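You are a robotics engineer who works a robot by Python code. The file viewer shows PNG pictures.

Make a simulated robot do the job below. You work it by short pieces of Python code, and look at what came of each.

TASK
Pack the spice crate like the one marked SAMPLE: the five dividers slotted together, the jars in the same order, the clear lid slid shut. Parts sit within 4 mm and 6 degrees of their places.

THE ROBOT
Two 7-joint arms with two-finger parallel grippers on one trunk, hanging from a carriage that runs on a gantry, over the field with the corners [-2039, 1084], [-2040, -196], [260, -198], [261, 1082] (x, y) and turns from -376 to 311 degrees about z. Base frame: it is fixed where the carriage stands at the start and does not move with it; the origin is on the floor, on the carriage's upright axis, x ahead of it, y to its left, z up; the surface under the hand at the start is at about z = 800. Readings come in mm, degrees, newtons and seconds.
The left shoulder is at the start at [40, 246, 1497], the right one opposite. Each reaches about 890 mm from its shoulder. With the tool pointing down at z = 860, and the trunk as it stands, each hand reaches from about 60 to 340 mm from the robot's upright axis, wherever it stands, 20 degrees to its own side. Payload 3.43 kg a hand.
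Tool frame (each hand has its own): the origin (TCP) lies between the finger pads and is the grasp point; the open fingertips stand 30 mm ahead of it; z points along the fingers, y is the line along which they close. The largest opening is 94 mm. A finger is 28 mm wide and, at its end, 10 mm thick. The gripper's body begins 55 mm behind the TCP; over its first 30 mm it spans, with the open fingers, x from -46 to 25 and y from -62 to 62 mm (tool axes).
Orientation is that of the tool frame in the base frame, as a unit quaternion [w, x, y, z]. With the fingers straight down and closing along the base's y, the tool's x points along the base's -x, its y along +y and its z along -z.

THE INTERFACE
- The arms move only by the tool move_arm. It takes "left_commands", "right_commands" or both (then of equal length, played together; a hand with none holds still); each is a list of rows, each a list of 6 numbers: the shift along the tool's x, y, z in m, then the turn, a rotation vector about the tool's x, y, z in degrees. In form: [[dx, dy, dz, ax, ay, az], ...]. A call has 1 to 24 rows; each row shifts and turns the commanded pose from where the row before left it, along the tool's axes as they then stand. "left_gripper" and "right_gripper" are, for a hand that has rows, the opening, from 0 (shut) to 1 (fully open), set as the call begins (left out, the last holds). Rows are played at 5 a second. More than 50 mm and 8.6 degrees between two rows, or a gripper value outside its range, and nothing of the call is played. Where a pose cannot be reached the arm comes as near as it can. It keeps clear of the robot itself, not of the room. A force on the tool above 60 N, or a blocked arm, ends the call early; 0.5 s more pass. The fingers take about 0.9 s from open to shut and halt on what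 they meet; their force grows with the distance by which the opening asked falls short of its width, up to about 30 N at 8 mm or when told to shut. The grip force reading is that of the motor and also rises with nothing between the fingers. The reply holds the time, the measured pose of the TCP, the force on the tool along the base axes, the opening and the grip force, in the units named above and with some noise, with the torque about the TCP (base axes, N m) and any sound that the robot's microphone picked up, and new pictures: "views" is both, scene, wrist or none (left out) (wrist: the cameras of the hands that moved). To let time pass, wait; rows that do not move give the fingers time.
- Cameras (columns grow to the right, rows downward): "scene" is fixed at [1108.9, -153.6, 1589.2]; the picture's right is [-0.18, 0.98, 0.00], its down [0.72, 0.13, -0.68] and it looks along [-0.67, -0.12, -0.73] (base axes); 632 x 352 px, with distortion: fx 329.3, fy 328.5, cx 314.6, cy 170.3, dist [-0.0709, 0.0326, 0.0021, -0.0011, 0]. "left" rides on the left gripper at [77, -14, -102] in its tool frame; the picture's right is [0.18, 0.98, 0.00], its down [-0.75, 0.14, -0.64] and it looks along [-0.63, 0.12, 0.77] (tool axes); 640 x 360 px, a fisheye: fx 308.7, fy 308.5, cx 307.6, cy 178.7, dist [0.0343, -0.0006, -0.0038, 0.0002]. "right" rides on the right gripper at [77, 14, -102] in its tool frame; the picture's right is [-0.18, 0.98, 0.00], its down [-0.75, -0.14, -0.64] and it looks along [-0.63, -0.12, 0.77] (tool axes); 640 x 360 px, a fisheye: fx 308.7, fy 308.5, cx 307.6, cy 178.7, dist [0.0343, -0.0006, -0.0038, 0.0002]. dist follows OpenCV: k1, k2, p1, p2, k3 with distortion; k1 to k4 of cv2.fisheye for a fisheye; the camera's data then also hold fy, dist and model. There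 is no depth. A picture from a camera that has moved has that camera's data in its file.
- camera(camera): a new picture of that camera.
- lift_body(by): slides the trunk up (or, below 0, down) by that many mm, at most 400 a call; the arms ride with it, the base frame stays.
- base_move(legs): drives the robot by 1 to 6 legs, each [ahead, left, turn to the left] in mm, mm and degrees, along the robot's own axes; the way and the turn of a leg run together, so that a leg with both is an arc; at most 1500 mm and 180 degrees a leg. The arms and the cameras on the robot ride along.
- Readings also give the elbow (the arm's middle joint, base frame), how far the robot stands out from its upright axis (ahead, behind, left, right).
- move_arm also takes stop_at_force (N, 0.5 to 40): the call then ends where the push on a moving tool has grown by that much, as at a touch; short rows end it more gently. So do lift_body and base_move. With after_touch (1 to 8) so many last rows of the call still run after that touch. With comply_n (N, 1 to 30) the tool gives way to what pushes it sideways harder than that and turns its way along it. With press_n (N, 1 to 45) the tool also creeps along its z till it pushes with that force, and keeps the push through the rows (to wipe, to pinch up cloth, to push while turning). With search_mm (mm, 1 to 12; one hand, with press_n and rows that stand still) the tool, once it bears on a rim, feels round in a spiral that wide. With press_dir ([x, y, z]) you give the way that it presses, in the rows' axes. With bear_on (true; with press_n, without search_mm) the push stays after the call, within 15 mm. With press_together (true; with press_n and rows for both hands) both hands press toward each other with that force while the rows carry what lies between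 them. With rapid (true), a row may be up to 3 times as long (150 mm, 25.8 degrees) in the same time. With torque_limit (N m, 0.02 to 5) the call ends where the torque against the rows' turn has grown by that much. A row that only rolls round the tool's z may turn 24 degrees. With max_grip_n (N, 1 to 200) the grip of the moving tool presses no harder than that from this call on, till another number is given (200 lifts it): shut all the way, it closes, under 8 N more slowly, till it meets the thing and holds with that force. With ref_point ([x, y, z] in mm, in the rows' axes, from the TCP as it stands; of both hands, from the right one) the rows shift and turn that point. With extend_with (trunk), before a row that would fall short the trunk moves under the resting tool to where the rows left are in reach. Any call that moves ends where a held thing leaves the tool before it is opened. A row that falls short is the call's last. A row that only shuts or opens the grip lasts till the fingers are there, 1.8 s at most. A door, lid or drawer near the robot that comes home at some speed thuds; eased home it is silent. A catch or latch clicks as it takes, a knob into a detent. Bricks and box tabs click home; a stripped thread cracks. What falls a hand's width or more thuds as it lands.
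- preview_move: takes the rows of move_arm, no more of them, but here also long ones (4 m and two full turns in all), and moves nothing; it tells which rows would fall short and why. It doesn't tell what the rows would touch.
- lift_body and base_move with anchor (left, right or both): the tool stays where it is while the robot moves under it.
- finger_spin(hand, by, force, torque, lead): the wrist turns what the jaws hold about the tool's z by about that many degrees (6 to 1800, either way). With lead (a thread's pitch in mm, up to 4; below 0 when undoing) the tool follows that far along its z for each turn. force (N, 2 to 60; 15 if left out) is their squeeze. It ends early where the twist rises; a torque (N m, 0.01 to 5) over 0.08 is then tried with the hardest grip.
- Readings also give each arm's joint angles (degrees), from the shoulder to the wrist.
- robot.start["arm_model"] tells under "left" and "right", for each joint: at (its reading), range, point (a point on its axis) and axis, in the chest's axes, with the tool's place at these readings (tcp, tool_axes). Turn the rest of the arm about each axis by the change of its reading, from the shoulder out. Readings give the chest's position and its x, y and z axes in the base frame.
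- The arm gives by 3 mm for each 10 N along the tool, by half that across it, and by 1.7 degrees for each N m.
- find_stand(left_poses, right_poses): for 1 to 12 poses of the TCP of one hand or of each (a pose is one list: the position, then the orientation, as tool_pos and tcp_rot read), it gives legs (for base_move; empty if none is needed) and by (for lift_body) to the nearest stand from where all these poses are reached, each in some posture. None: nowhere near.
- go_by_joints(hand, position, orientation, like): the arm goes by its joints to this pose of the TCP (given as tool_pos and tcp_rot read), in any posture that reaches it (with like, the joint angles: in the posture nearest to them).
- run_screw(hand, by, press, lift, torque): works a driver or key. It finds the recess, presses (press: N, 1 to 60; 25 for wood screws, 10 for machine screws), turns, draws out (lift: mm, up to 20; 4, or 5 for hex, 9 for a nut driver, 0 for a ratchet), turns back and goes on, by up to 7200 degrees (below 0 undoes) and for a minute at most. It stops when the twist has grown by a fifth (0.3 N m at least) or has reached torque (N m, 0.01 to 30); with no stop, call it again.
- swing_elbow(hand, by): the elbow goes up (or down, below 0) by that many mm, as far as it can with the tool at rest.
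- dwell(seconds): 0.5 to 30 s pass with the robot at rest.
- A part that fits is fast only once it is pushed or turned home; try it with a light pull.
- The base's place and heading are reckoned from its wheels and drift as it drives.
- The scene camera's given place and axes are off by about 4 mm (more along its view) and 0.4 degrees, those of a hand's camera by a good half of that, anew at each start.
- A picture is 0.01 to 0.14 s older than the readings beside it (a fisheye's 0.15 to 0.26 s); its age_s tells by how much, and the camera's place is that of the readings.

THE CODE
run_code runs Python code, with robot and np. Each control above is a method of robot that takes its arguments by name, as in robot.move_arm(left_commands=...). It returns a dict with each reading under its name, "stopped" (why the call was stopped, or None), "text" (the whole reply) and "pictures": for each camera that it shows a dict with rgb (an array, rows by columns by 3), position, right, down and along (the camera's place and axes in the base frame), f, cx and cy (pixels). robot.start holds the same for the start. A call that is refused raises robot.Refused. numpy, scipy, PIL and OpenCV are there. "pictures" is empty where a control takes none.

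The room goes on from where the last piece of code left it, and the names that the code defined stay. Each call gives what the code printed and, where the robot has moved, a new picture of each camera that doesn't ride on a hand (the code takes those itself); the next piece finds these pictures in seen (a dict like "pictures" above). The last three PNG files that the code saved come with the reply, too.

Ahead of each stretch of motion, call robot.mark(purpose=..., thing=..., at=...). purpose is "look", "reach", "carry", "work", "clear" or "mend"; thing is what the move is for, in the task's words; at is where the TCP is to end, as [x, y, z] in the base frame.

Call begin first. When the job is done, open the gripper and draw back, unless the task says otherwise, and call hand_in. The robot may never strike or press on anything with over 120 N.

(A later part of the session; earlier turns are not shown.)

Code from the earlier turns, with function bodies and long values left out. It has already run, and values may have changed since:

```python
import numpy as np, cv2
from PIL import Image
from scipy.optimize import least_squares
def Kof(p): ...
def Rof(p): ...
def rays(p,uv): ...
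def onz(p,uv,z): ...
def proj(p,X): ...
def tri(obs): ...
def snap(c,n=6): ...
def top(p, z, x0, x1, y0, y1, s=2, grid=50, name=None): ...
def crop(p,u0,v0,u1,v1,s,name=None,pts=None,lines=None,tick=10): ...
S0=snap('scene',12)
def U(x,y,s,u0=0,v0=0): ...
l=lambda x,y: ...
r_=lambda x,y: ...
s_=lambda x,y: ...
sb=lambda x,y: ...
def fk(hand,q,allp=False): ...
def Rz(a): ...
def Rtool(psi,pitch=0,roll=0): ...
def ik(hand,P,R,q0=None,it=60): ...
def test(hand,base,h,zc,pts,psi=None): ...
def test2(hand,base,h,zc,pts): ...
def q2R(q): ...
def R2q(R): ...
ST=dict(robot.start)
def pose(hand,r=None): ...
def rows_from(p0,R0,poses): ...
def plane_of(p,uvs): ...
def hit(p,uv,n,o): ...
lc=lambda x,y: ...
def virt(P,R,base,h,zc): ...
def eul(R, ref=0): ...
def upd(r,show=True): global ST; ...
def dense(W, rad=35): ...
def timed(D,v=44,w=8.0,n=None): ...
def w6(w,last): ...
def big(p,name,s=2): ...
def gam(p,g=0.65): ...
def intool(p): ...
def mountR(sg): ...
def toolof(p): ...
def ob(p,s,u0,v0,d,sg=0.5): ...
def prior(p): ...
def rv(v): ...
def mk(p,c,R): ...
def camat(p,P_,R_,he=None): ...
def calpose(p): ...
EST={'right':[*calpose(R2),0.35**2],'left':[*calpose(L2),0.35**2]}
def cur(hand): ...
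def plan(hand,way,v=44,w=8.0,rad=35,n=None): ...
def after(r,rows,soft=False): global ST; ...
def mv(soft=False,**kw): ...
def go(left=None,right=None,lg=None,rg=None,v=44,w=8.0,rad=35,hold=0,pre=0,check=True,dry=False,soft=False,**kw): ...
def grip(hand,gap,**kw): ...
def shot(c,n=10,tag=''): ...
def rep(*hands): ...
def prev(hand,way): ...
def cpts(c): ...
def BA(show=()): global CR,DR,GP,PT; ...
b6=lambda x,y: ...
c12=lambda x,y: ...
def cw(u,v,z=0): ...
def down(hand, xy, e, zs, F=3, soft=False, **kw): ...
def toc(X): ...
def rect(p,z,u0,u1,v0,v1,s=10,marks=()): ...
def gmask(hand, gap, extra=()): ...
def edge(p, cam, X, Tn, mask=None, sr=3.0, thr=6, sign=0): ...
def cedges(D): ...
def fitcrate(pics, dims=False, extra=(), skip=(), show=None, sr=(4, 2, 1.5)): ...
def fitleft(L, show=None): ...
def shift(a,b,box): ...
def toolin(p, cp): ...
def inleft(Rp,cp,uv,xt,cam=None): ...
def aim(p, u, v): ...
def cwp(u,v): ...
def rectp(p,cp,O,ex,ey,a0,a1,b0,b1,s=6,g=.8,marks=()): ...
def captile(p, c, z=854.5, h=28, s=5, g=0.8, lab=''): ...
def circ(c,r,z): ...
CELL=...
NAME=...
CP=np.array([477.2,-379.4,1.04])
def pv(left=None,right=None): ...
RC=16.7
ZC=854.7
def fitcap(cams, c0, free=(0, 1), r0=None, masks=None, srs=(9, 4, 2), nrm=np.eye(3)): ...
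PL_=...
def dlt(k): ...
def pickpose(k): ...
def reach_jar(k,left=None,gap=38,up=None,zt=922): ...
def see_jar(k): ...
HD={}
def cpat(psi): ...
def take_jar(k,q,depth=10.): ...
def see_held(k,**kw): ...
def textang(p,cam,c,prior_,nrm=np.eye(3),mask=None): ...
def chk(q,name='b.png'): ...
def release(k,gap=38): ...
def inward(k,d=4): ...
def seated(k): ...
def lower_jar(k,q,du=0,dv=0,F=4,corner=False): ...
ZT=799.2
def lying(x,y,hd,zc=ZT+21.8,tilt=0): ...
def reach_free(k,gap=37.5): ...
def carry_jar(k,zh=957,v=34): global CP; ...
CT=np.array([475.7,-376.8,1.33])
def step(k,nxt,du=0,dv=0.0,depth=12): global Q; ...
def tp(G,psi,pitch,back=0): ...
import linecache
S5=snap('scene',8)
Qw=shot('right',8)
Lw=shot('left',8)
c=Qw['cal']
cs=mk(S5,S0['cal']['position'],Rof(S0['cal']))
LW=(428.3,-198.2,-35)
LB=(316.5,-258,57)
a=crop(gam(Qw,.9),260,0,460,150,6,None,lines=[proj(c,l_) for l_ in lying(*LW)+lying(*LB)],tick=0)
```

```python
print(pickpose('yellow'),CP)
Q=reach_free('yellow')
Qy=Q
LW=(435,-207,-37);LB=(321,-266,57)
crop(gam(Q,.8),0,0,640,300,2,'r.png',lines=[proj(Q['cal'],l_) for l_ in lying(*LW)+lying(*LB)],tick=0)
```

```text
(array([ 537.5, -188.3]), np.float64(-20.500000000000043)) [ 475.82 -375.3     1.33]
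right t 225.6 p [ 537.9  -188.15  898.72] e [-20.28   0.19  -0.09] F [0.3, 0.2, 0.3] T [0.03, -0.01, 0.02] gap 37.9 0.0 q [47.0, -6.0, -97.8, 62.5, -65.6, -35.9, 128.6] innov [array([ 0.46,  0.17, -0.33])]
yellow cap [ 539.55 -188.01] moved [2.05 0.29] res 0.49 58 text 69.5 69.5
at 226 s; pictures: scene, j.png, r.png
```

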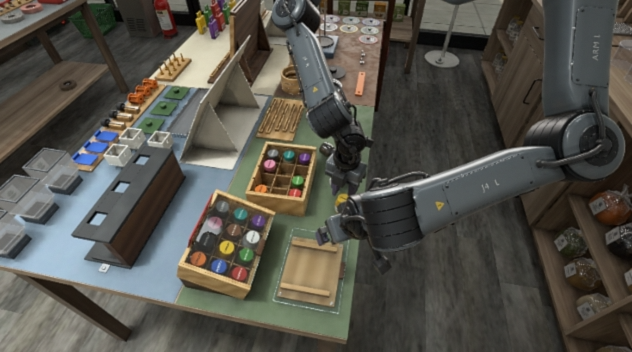

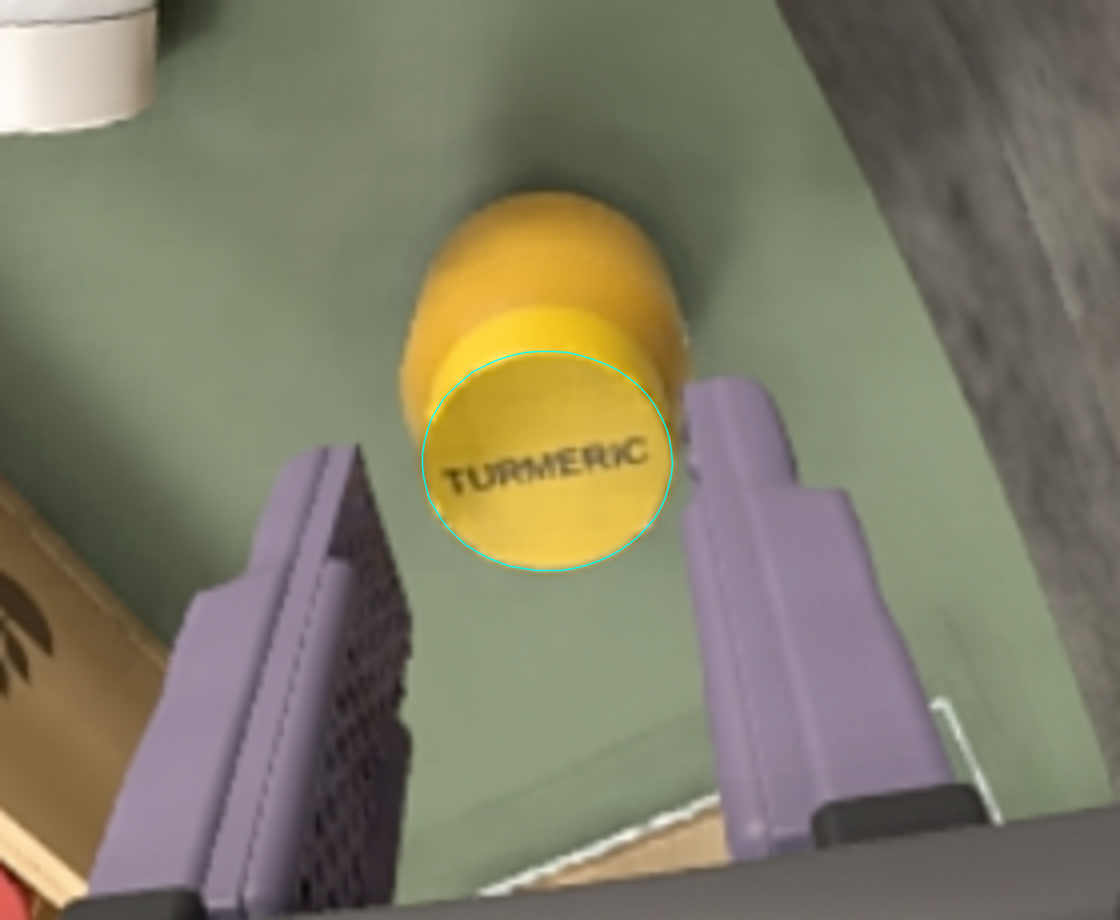

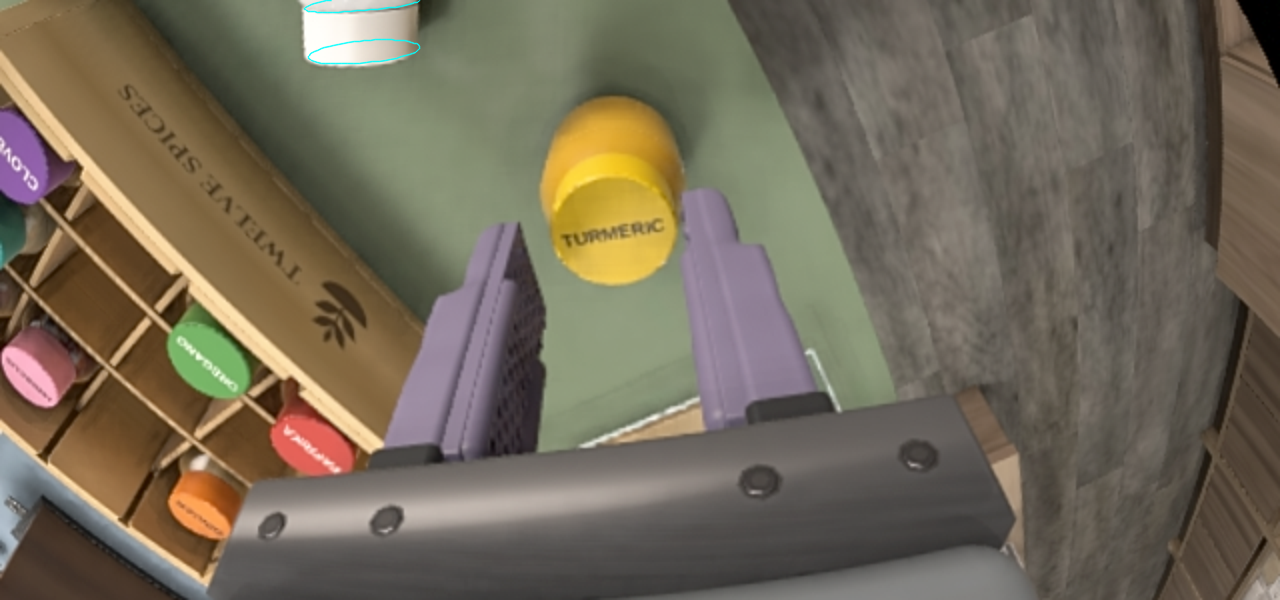

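```python
def carry_jar(k,zh=957,v=22,w=6.5,rad=(36,14),up=5):
    global CP
    ps_,x0=PL_[k];ps_=ps_+CT[2];CP=cpat(ps_);xy=cwp(*CELL[k])-(Rtool(ps_)@[x0,0,0])[:2];p,e=cur('right')
    robot.mark(purpose='carry',thing=NAME[k]+' jar',at=[xy[0],xy[1],879])
    r=go(right=[(p[0],p[1],zh+up,e[0]),(xy[0],xy[1],zh+up,ps_),(xy[0],xy[1],zh,ps_)],rad=list(rad),hold=3,v=v,w=w)
    rep('right')
    if r['stopped']: print(r['text']);raise RuntimeError('carry stopped')
    return see_held(k)
take_jar('yellow',Q,12)
p,e=cur('right');xy=cwp(*CELL['yellow'])
print(len(plan('right',[(p[0],p[1],962,e[0]),(xy[0],xy[1],962,91.3),(xy[0],xy[1],957,91.3)],24,7.5,[36,14])[0]))
Q=carry_jar('yellow',v=24,w=7.5);chk(Q)
```

```text
right t 227.9 p [ 538.74 -187.4   872.36] e [-20.71  -0.16   0.07] F [0.5, 0.0, -0.4] T [-0.03, -0.01, 0.01] gap 32.5 30.1 q [45.1, -7.6, -99.5, 56.9, -60.4, -35.1, 124.3] innov [array([-0.48,  0.53, -0.17])]
20
right t 232.6 p [ 500.49 -375.61  957.53] e [91.38 -0.06 -0.17] F [0.1, 0.6, -0.4] T [0.0, 0.0, 0.0] gap 32.5 29.6 q [73.8, 12.7, -118.9, 82.4, -56.1, -11.4, 23.7] innov [array([-0.34, -0.98,  0.58])]
yellow in hand [ 0.11 -0.36 17.66] res 0.29 38 text 91.6 90.2
t 232.6 crate [ 476.03 -376.18    1.36   -0.22    0.      0.  ] sd [0.18 0.24 0.09] tool in crate [ 24.47  -0.01 957.32] [90.02 -0.07 -0.17] {'L': (30, 0.01), 'R': (32, -0.03), 'Fo': (24, 0.05), 'Fi': (16, -0.15), 'Eo': (3, 0.38)}
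at 233 s; pictures: scene, a.png, j.png, b.png
```

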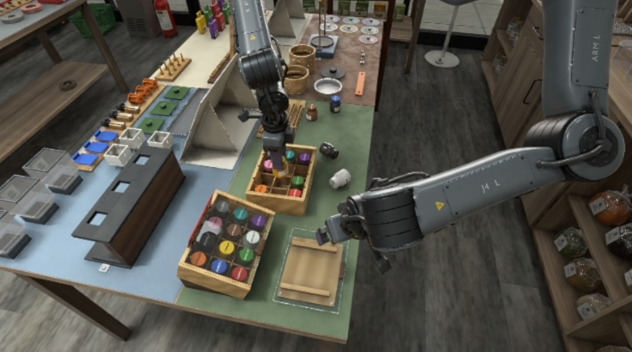

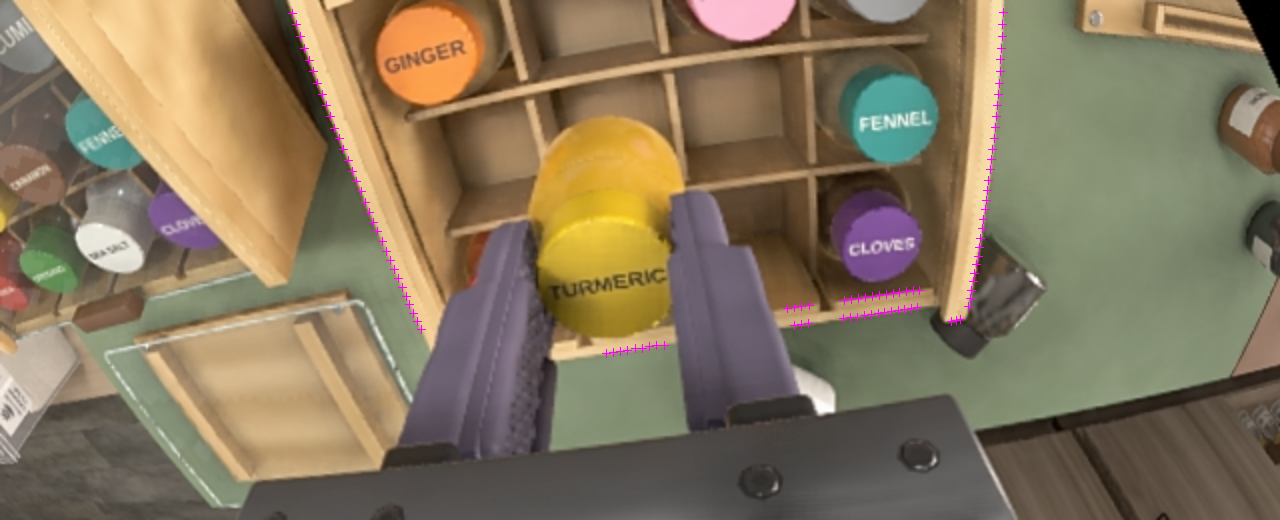

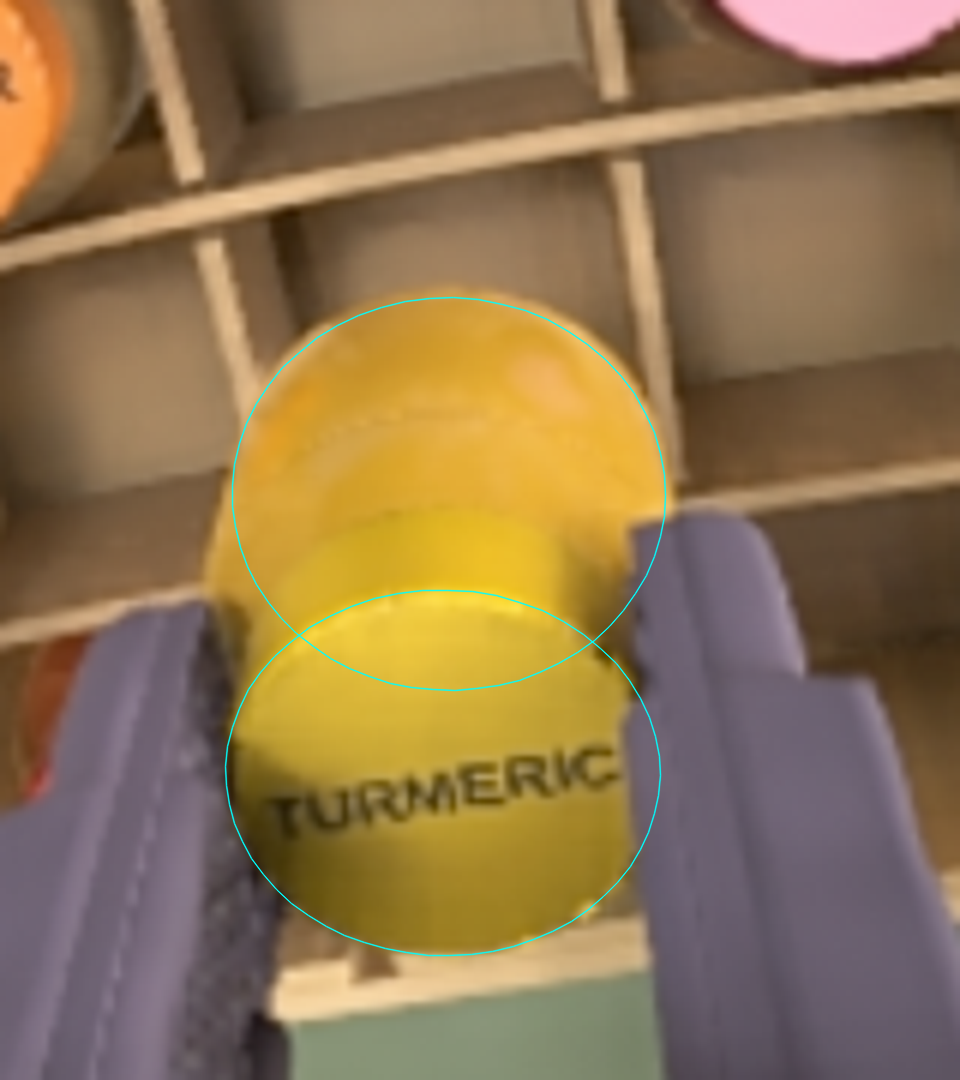

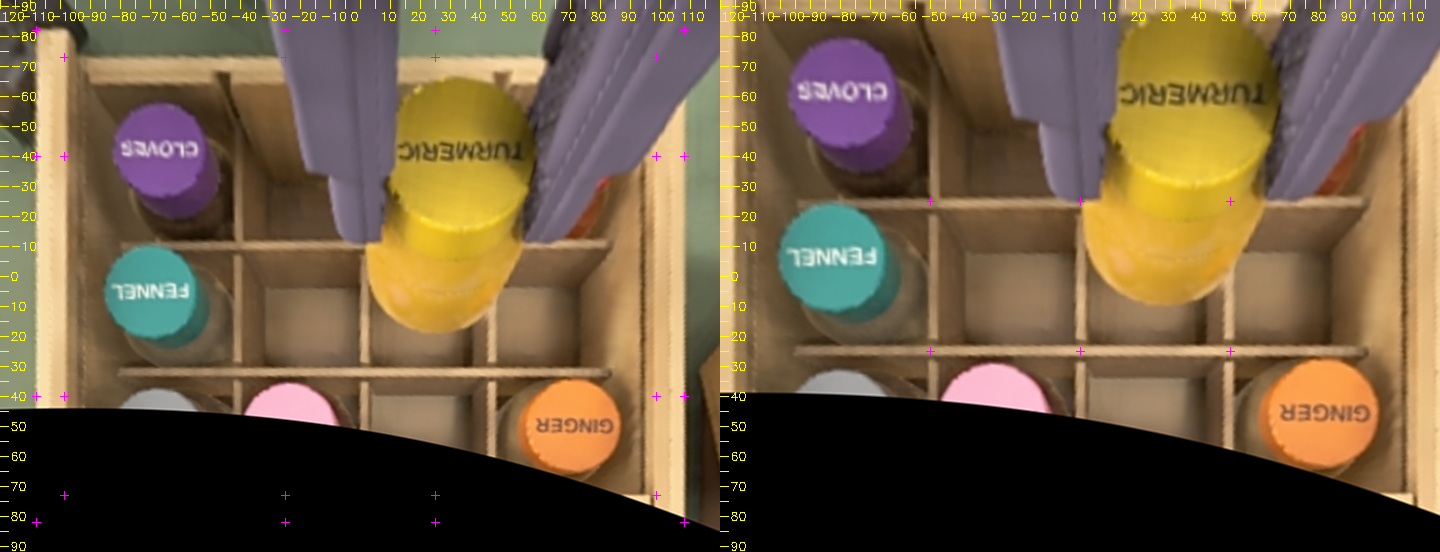

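```python
ax=lambda h:np.array([np.cos(np.radians(h)),np.sin(np.radians(h)),0])
G=np.r_[LW[:2],ZT+22.1]+ax(LW[2])*6;PS=LW[2]+180
pre=tp(G,PS,-25,48)
print(pre,tp(G,PS,-25))
for G2,ps2 in (((465,-200),143),((465,-200),125),((465,-200),160),((440,-200),143),((490,-200),150)):
    G2=np.r_[G2,ZT+28]
    way=[(500,-375,935,91),(pre[0],pre[1]-10,935,135,-20,0),pre,tp(G,PS,-25),tp(G+[0,0,30],PS,-15),tp(G2+[0,0,30],ps2,50),tp(G2+[0,0,8],ps2,65),tp(G2,ps2,65),tp(G2+[0,0,40],ps2,50),(G2[0],G2[1],899,ps2-90)]
    print(G2,ps2,pv(right=way))
```

```text
(np.float64(463.08055168070405), np.float64(-228.16021344811534), np.float64(883.835237305529), 143, -25, 0) (np.float64(446.879690031716), np.float64(-215.9519885373654), np.float64(840.3324635277697), 143, -25, 0)
[ 465.  -200.   827.2] 143 right hand would fall short: row 7, 8, 9 (row 7: joint 3 at its end (1 is at the shoulder); short by 25.0 mm and 15.0 degrees; another posture of the arm reaches the last pose; with extend_with the robot looks for a place from which the rows are in reach)
[ 465.  -200.   827.2] 125 right hand would fall short: row 7, 8 (row 7: the arm would meet the robot's body; short by 17.0 mm and 10.0 degrees; another posture of the arm reaches the last pose; with extend_with the robot looks for a place from which the rows are in reach)
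[ 465.  -200.   827.2] 160 every row is in reach
[ 440.  -200.   827.2] 143 right hand would fall short: row 7, 8, 9 (row 7: joint 3 at its end (1 is at the shoulder); short by 26.0 mm and 16.0 degrees; another posture of the arm reaches the last pose; with extend_with the robot looks for a place from which the rows are in reach)
[ 490.  -200.   827.2] 150 right hand would fall short: row 6 (row 6: joint 3 at its end (1 is at the shoulder); short by 2.0 mm and 4.0 degrees; another posture of the arm reaches the last pose; with extend_with the robot looks for a place from which the rows are in reach)
at 233 s; pictures: scene
```

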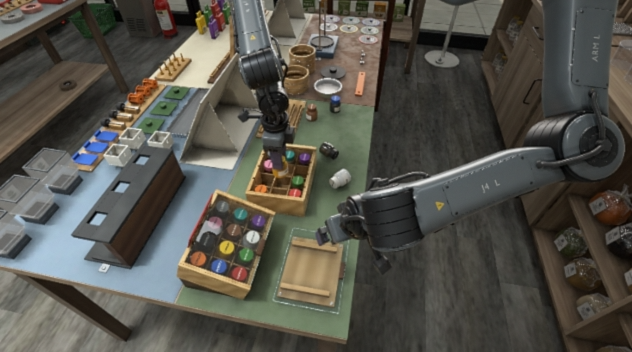

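```python
G2=np.r_[480,-186,ZT+28];ps2=168
way=[(500,-375,935,91),(pre[0],pre[1]-10,935,135,-20,0),pre,tp(G,PS,-25),tp(G+[0,0,30],PS,-15),tp(G2+[0,0,30],ps2,50),tp(G2+[0,0,8],ps2,65),tp(G2,ps2,65),tp(G2+[0,0,40],ps2,50),(G2[0],G2[1],899,ps2-90)]
print(pv(right=way))
lower_jar('yellow',Q,0.2,0.0)
if seated('yellow'):
    release('yellow',60)
    p,e=cur('right')
    robot.mark(purpose='mend',thing='sea salt jar',at=[float(x) for x in tp(G,PS,-25)[:3]])
    go(right=[(p[0],p[1],932,e[0]),(pre[0]+3,pre[1]-12,932,135,-20,0),pre],rad=[16,28],hold=3,v=40)
    rep('right')
    Q=shot('right',8)
    crop(gam(Q,.9),170,0,450,230,4,'a.png',lines=[proj(Q['cal'],l_) for l_ in lying(*LW)],tick=0)
    big(gam(Q,.8),'r.png')
```

```text
every row is in reach
STOPPED: stopped in row 21 (right hand): the force on the tool changed by as much as was asked; the commanded pose now lies on the row's line, as far along as the tool got
jar bottom at 805.1
right t 237.3 p [ 501.13 -375.06  878.48] e [91.41 -0.16  0.24] F [0.7, 1.1, 0.7] T [0.03, 0.03, -0.01] gap 32.5 29.8 q [64.7, 7.8, -121.8, 67.0, -48.3, -10.6, 16.0] innov [array([-0.1 ,  0.4 ,  3.33])]
released 59.6 [-0.2, -0.1, 0.4]
right t 240.8 p [ 463.22 -227.27  884.36] e [142.99 -24.9   -0.11] F [-0.7, -0.8, 0.5] T [-0.03, 0.01, 0.02] gap 59.6 0.1 q [61.9, -8.5, -127.6, 59.3, -59.0, 13.7, -24.6] innov [array([0.17, 1.04, 0.62])]
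at 241 s; pictures: scene, a.png, r.png
```

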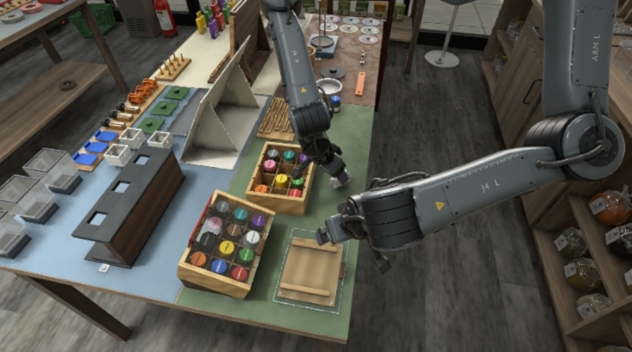

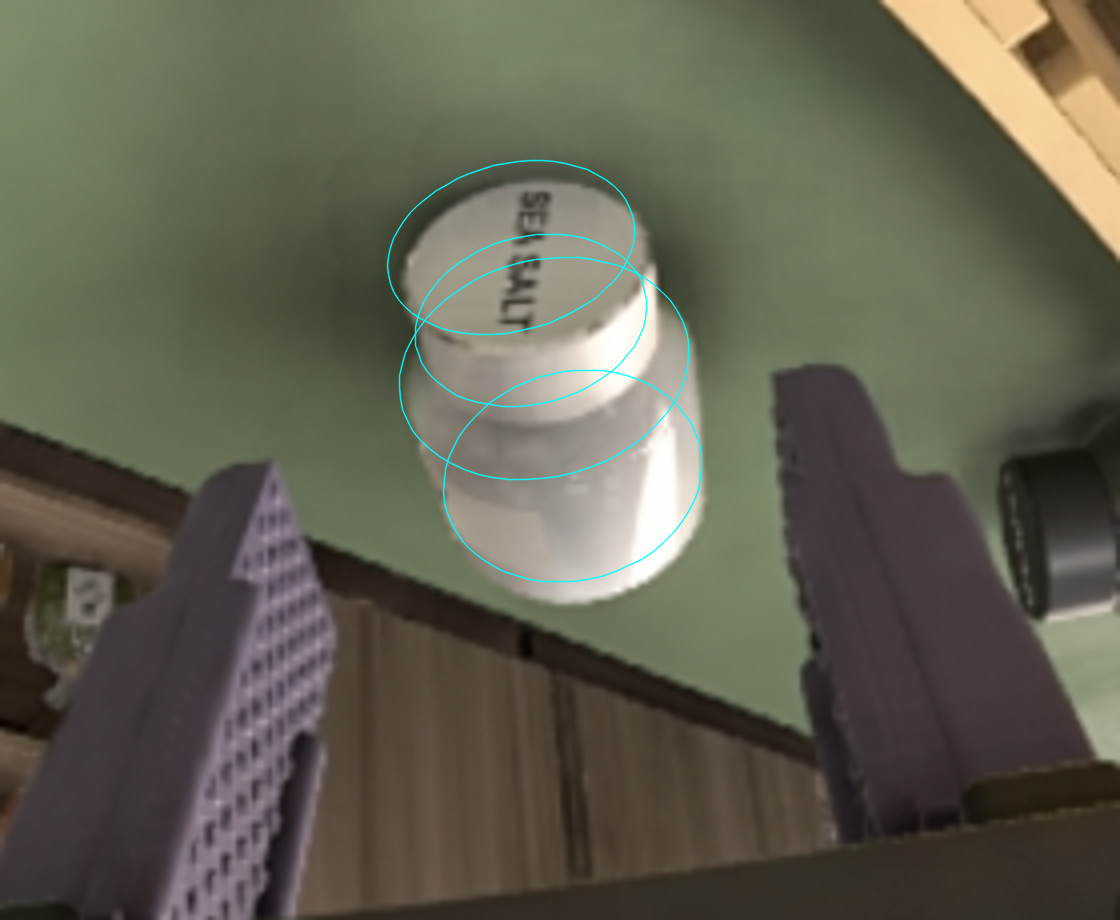

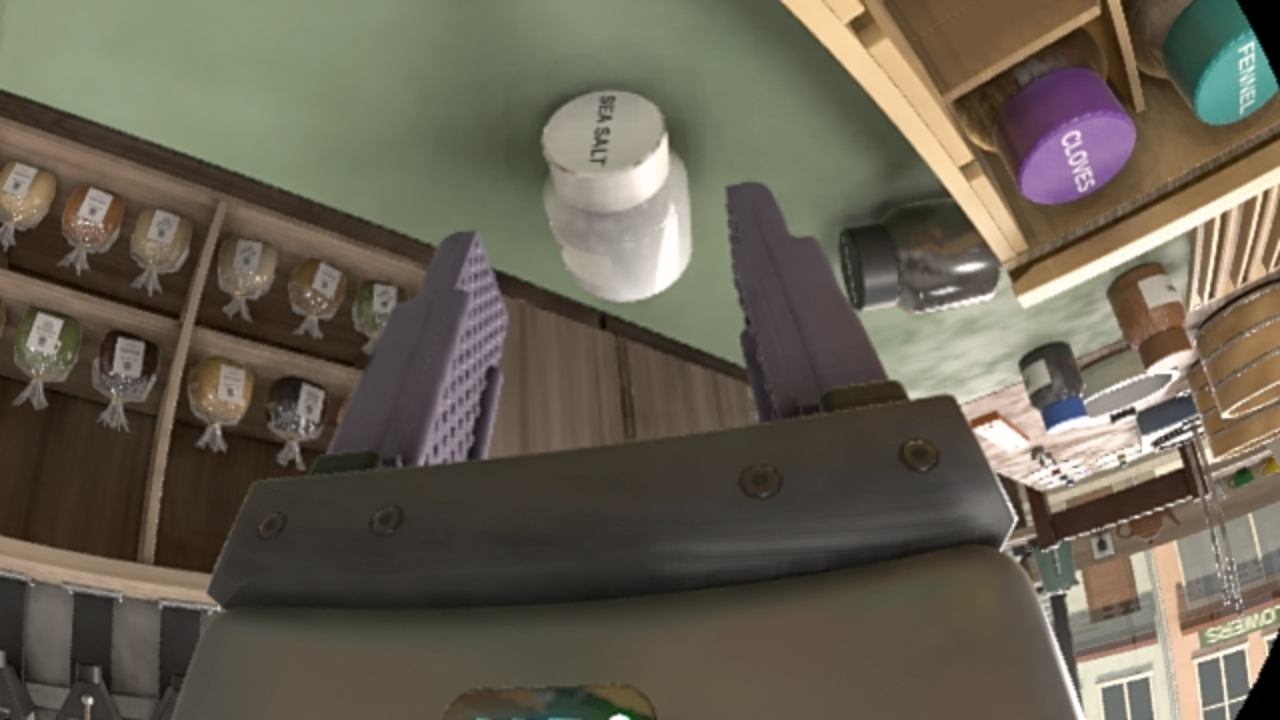

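```python
def fitlying(q,L0,srs=(6,3,2),zc=ZT+21.9,thr=5):
    cam=q['cal'];m=gmask(q['hand'],q['gap']);x=np.array(L0,float)
    def pts(x):
        a=ax(x[2]);s=ax(x[2]+90);u=np.array([0,0,1.]);c0=np.r_[x[:2],zc]
        t=np.linspace(0,2*np.pi,48,endpoint=False)[:,None]
        X=[c0+a*33.6+16.7*(np.cos(t)*s+np.sin(t)*u)];T=[-np.sin(t)*s+np.cos(t)*u]
        d=np.array(cam['position'])-c0;d-=a*(d@a);D=np.linalg.norm(d);d/=D;n=np.cross(a,d)
        for r,ds in ((21.9,np.linspace(-17,7,14)),(16.7,np.linspace(22,31,5))):
            for sg in (1,-1):
                o=r*(r/D*d+sg*np.sqrt(1-(r/D)**2)*n);X.append(c0+o+ds[:,None]*a);T.append(np.tile(a,(len(ds),1)))
        return np.vstack(X),np.vstack(T)
    for s in srs:
        X,T=pts(x);o=edge(q,cam,X,T,m,s,thr=thr);ix=np.array([k[0] for k in o]);uv=np.array([k[1] for k in o]);nn=np.array([k[2] for k in o])
        sol=least_squares(lambda y:((proj(cam,pts(y)[0][ix])-uv)*nn).sum(1),x,loss='cauchy',f_scale=0.6);x=sol.x
    print('lying',x,np.median(np.abs(sol.fun)),len(ix));return x,uv
x,uv=fitlying(Q,(431,-206.5,-39.5),srs=(4,3,2))
crop(gam(Q,.9),240,20,380,170,7,'a.png',lines=[proj(Q['cal'],l_) for l_ in lying(*x)],pts=uv,tick=0)
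xb,uvb=fitlying(Q,(321,-264,57),srs=(4,3,2))
crop(gam(Q,.7),400,80,520,170,9,'b.png',lines=[proj(Q['cal'],l_) for l_ in lying(*xb)],pts=uvb,tick=0)
```

```text
lying [ 431.51 -204.75  -38.82] 0.20779488614759323 85
lying [ 320.12 -265.72   67.54] 0.5863599121411542 48
at 241 s; pictures: a.png, b.png
```

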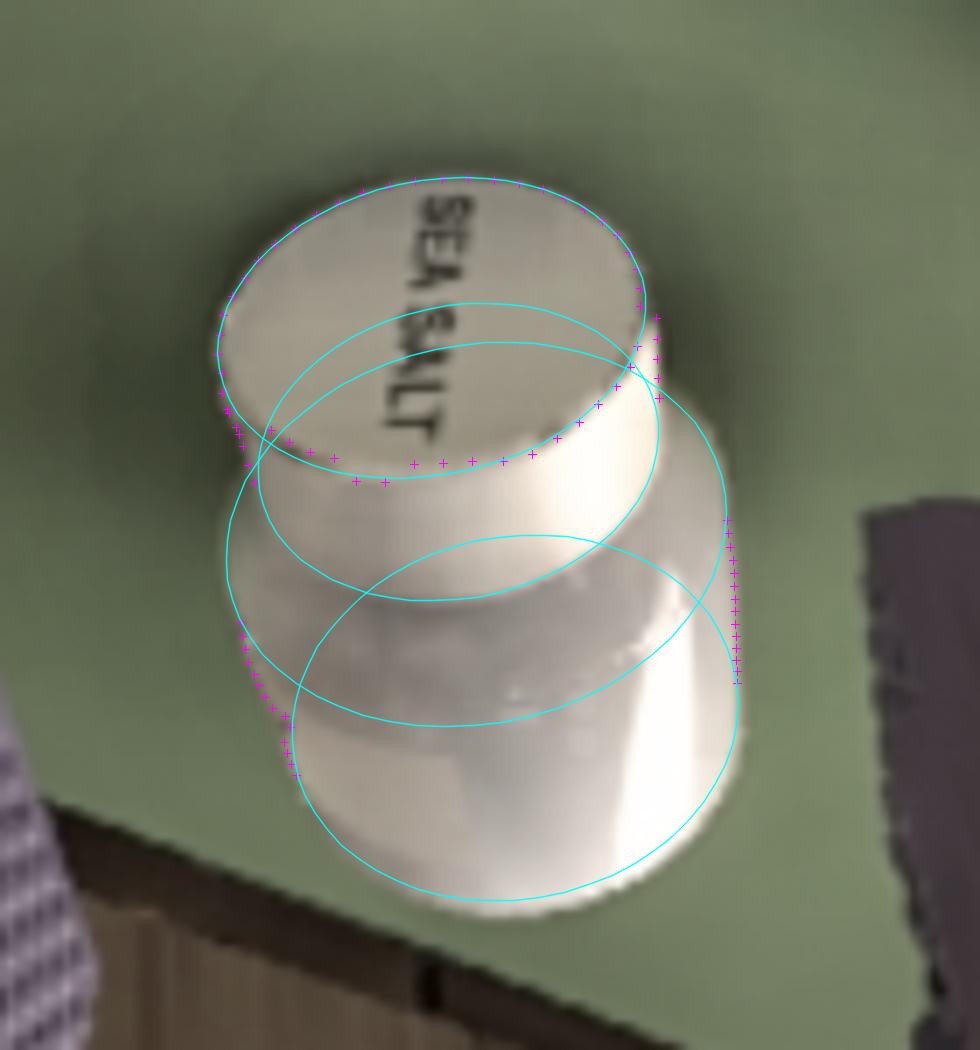

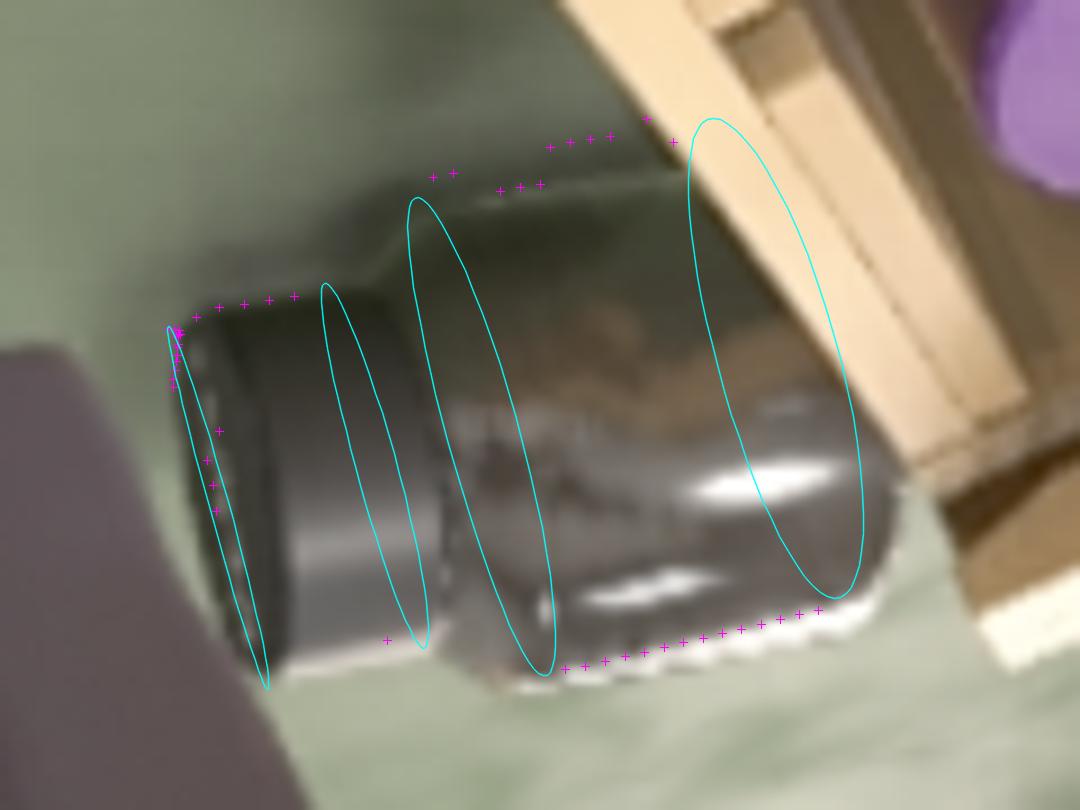

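```python
LW=(433.2,-206.1,-38.8);G=np.r_[LW[:2],ZT+22.1]+ax(LW[2])*6;PS=LW[2]+180
P=[tp(G,PS,-25,b) for b in (44,39,34,29,24,19,14,9,4.5,0)]
r=mv(right_commands=rows_from(*EST['right'][:2],[(np.array(w[:3]),Rtool(*w[3:])) for w in P]),stop_at_force=4)
rep('right')
if not r['stopped']:
    grip('right',0);rep('right')
    if 41<ST['right_finger_gap']<45:
        G2=np.r_[480,-186,ZT+28];ps2=168
        T=timed(dense([np.r_[G,PS,-25,0],np.r_[G+[0,0,24],PS+1,-18,0],np.r_[G2+[0,0,18],ps2-3,56,0],np.r_[G2+[0,0,9],ps2,65,0]],[10,8]),v=12,w=6.5)
        P=[tp(t[:3],t[3],t[4]) for t in T]
        rows=rows_from(*EST['right'][:2],[(np.array(w[:3]),Rtool(*w[3:])) for w in P])+[[0.]*6]*2
        t=robot.preview_move(right_commands=rows)['text'];print(len(rows),t)
        if 'every row' in t:
            r=mv(right_commands=rows);rep('right')
            Q=shot('right',8);big(gam(Q,.8),'r.png')
            Lq=shot('left',8);crop(gam(Lq,.8),150,40,330,220,5,'l.png',tick=0)
            S6=snap('scene',6);crop(S6,280,120,400,230,8,'s.png',tick=0)
```

```text
right t 243.3 p [ 445.27 -215.43  840.07] e [141.11 -24.86  -0.07] F [0.0, -0.9, -0.5] T [0.0, 0.0, 0.01] gap 59.6 0.0 q [53.9, -9.3, -126.4, 50.4, -58.2, 10.6, -29.1] innov [array([ 0.82, -0.02, -0.44])]
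right t 244.5 p [ 445.47 -215.39  839.94] e [141.08 -24.81  -0.09] F [-0.7, 0.3, 0.9] T [0.01, -0.01, 0.02] gap 42.0 29.4 q [53.9, -9.4, -126.4, 50.4, -58.2, 10.6, -29.1] innov [array([ 0.46,  0.1 , -0.3 ])]
19 every row is in reach
right t 248.6 p [ 461.44 -182.25  843.54] e [167.83  64.89   0.26] F [0.9, -0.3, -1.4] T [-0.01, 0.03, 0.02] gap 42.0 29.0 q [26.1, 2.7, -145.2, 57.2, 68.2, -39.6, -112.9] innov [array([ 0.07, -0.26, -1.92])]
at 249 s; pictures: scene, r.png, l.png, s.png
```

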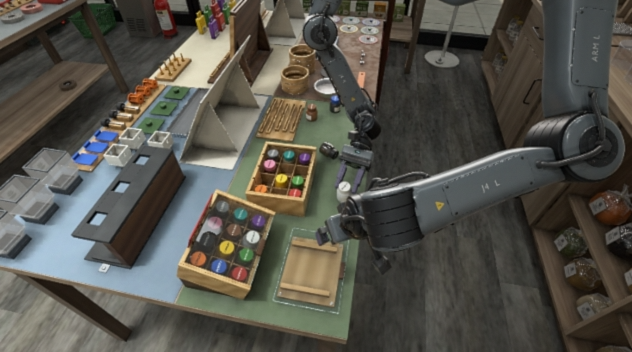

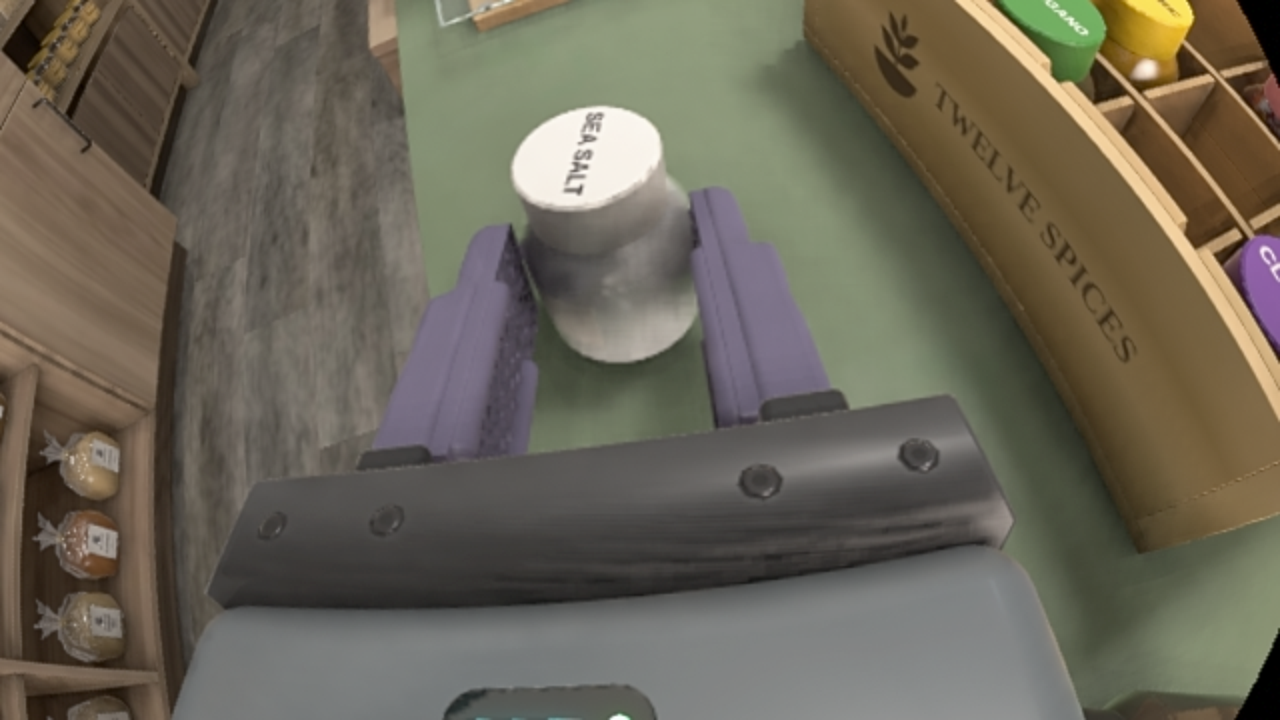

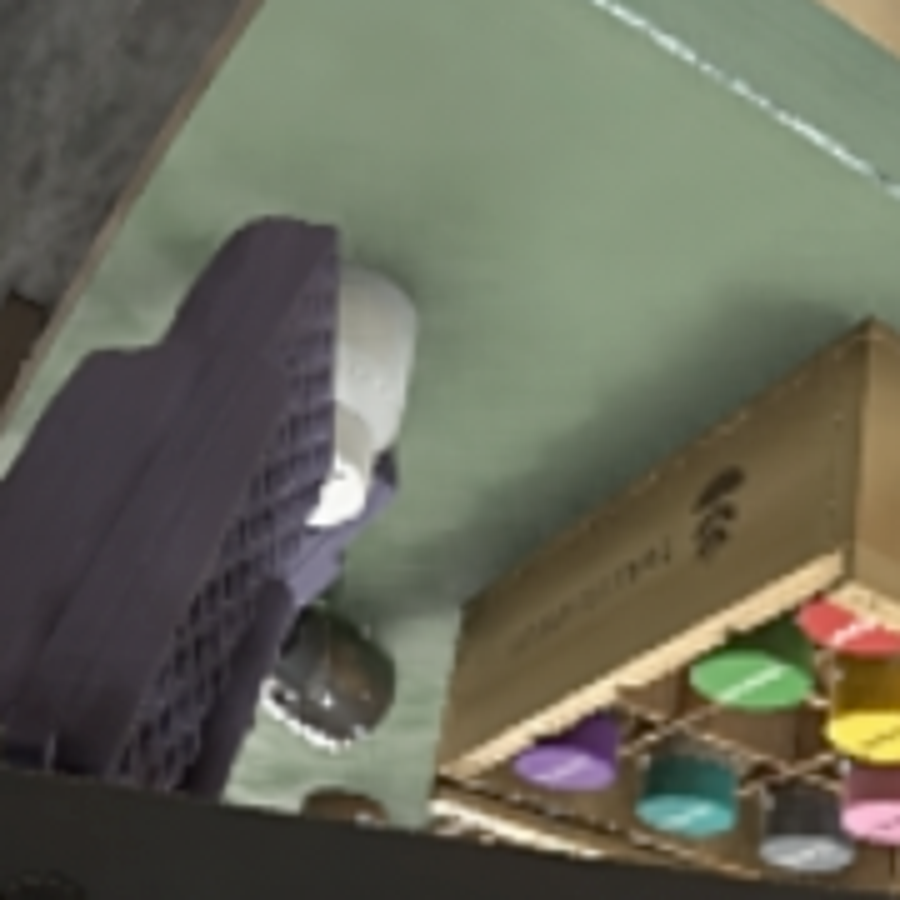

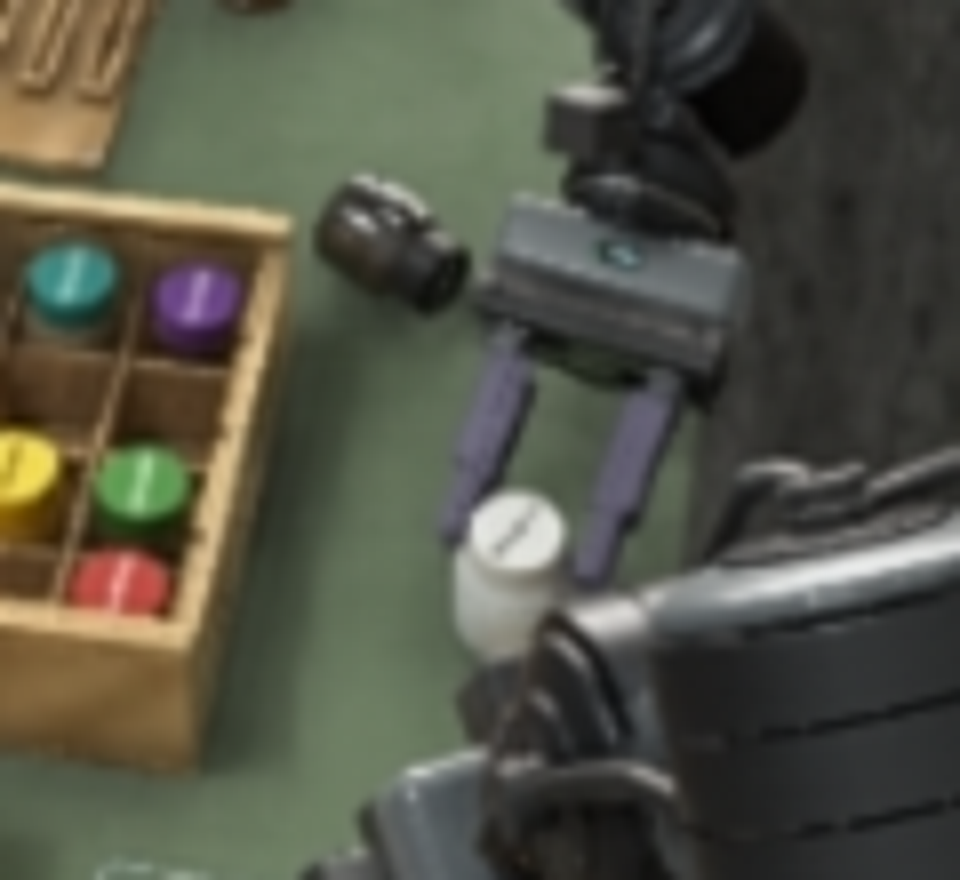

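```python
p,e=cur('right')
r=down('right',p[:2],(e[0],65,0),[p[2]-d for d in (2.5,5,7,8.5,10,11.5)],F=3.5)
rep('right')
Q=shot('right',8,'white');m=gmask('right',Q['gap'])
p,e=cur('right');Gn=p+EST['right'][1]@[0,0,21];print(Gn)
x,e_,n=fitcap([(Q,Q['cal'])],np.r_[Gn[:2],ZC],masks=[m]);a=textang(Q,Q['cal'],x,150,mask=m);print(x,e_,n,a)
crop(gam(Q,.9),240,30,380,200,6,'a.png',lines=[proj(Q['cal'],circ(x,r_,z_)) for r_,z_ in ((RC,ZC),(21.8,ZT+3),(21.8,ZT+31))],tick=0)
```

```text
STOPPED: stopped in row 3 (right hand): the force on the tool changed by as much as was asked; the commanded pose now lies on the row's line, as far along as the tool got
right t 249.6 p [ 462.42 -182.32  841.85] e [167.75  64.93  -0.1 ] F [-0.1, 0.0, 0.1] T [-0.01, 0.01, 0.0] gap 42.0 29.1 q [25.2, 3.1, -143.1, 56.6, 67.7, -38.0, -114.2] innov [array([ 0.99, -0.07,  9.82])]
[ 481.01 -186.37  832.96]
[ 486.9 -189.6  854.7   16.7] 0.28156887415699994 31 155.84861546067376
at 250 s; pictures: scene, a.png
```

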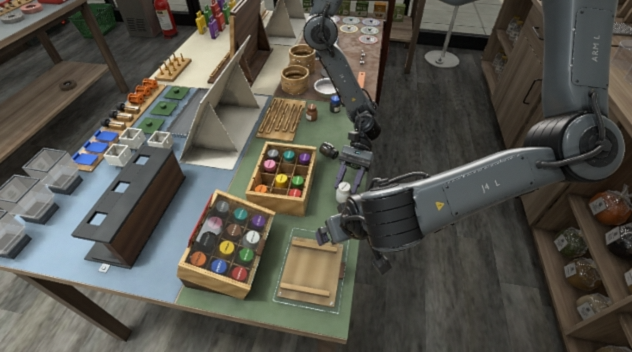

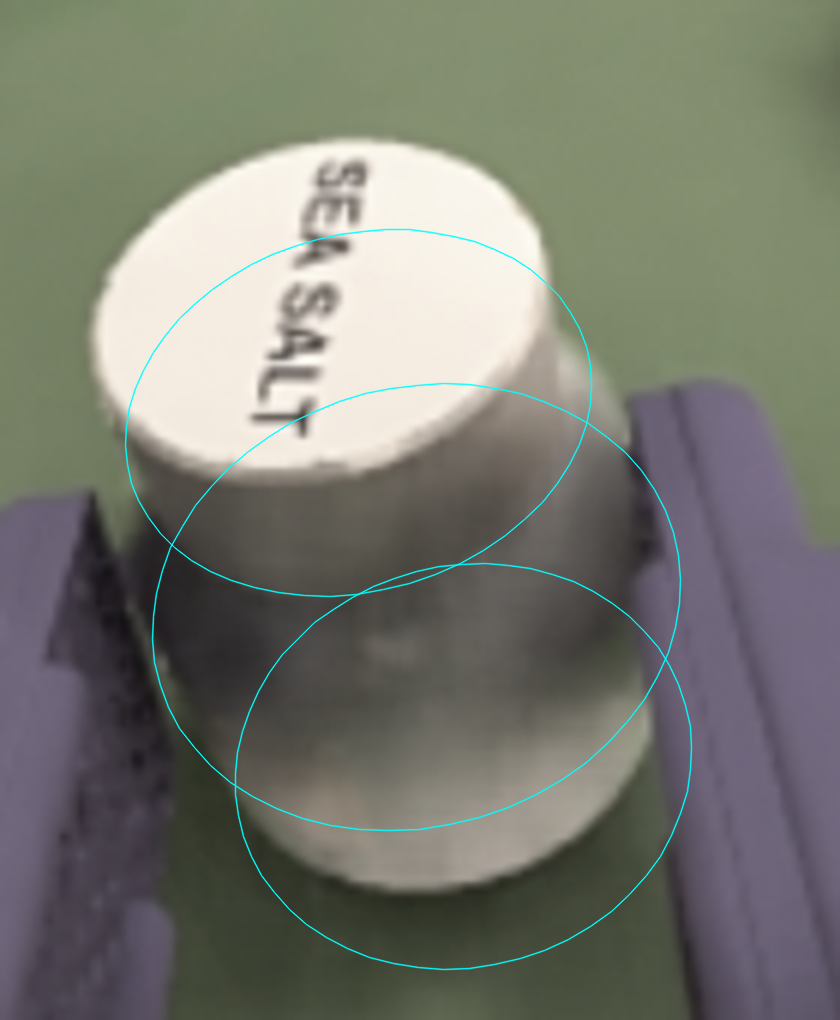

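```python
print(r['text'][-900:])
cam=Q['cal'];U_=lambda u,v:(240+u/6,30+v/6)
capp=np.array([U_(*q) for q in [(360,139),(260,156),(160,215),(104,285),(92,340),(115,412),(470,166),(530,220),(549,280)]])
botp=np.array([U_(*q) for q in [(415,891),(330,877),(270,840),(500,876),(580,826),(635,765)]])
def res(y):
    out=[]
    for P_,r_,dz in ((capp,RC,-0.7),(botp,y[3],-53.5)):
        X=onz(cam,P_,y[2]+dz);out+=list(np.linalg.norm(X[:,:2]-y[:2],axis=1)-r_)
    return np.r_[out,(y[3]-21.6)/1]
s=least_squares(res,[481,-186,860,21.6]);print(s.x,np.round(s.fun,2))
x=s.x
crop(gam(Q,.9),240,30,380,200,6,'a.png',lines=[proj(Q['cal'],circ(x,r_,z_)) for r_,z_ in ((RC,x[2]),(RC,x[2]-14.5),(21.8,x[2]-52.5),(21.8,x[2]-24.5))],tick=0)
Lq=shot('left',8);crop(gam(Lq,.8),170,70,270,200,8,'l.png',lines=[proj(Lq['cal'],circ(x,r_,z_)) for r_,z_ in ((RC,x[2]),(21.8,x[2]-52.5),(21.8,ZT))],tick=0)
print(robot.start['arm_model']['right'])
```

```text
ft_grasp_force: 0.0
left_joint angles: [30.4, 39.6, -41.5, 78.7, -80.3, -15.9, 1.4]
left_elbow: [710.7, 143.7, 1272.0]
right_tool_pos: [462.3, -183.0, 842.2]
right_tcp_rot: [0.058, 0.839, -0.09, 0.534]
right_ft_force: [-0.1, 0.0, 0.1]
right_torque: [-0.01, 0.01, 0.0]
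right_finger_gap: 42.0
right_grasp_force: 29.1
right_joint angles: [25.2, 3.1, -143.1, 56.6, 67.7, -38.0, -114.2]
right_elbow: [191.2, -317.4, 1177.2]
right joints allow a turn about the tool's z of: [360.0, -60.0]
trunk travel left (down, up): [-647.0, 134.0]
robot x, y, heading: [251.7, -29.2, -45.3]
stands out: [517.0, 94.0, 528.0, 326.0]
chest position: [252.8, -29.2, 1493.8]
chest axes: [[0.7051, -0.7091, -0.0002], [0.7091, 0.7051, 0.0], [0.0001, -0.0001, 1.0]]
stopped in row 3 (right hand): the force on the tool changed by as much as was asked; the commanded pose now lies on the row's line, as far along as the tool got
[ 493.69 -189.49  858.75   21.84] [ 0.16  0.17 -0.1   0.02 -0.19 -0.43 -0.14 -0.16 -0.06  0.24  0.24 -0.05
  0.19 -0.31 -0.08  0.24]
{'at': [18.37, 66.5, -24.19, 84.74, -83.59, -21.78, 92.15], 'range': [[-66.0, 170.0], [-23.0, 147.0], [-147.0, 147.0], [2.0, 144.0], [-84.0, 84.0], [-115.0, 115.0], [-172.0, 172.0]], 'point': [[40.0, -173.2, 0.0], [40.0, -246.2, 0.0], [52.8, -339.4, -38.4], [113.3, -551.8, -130.4], [395.1, -558.5, -171.3], [394.0, -529.6, -243.9], [394.0, -529.6, -298.9]], 'axis': [[0.0, -1.0, 0.0], [-0.9491, 0.0, -0.3151], [0.1256, -0.9171, -0.3784], [0.1253, -0.3637, 0.923], [0.0349, -0.9282, -0.3705], [0.9993, 0.0375, 0.0002], [0.0002, -0.0006, -1.0]], 'slides': [False, False, False, False, False, False, False], 'tcp': [394.0, -529.7, -433.9], 'tool_axes': [[-1.0, -0.0001, -0.0002], [-0.0001, 1.0, -0.0006], [0.0002, -0.0006, -1.0]]}
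at 250 s; pictures: a.png, l.png
```

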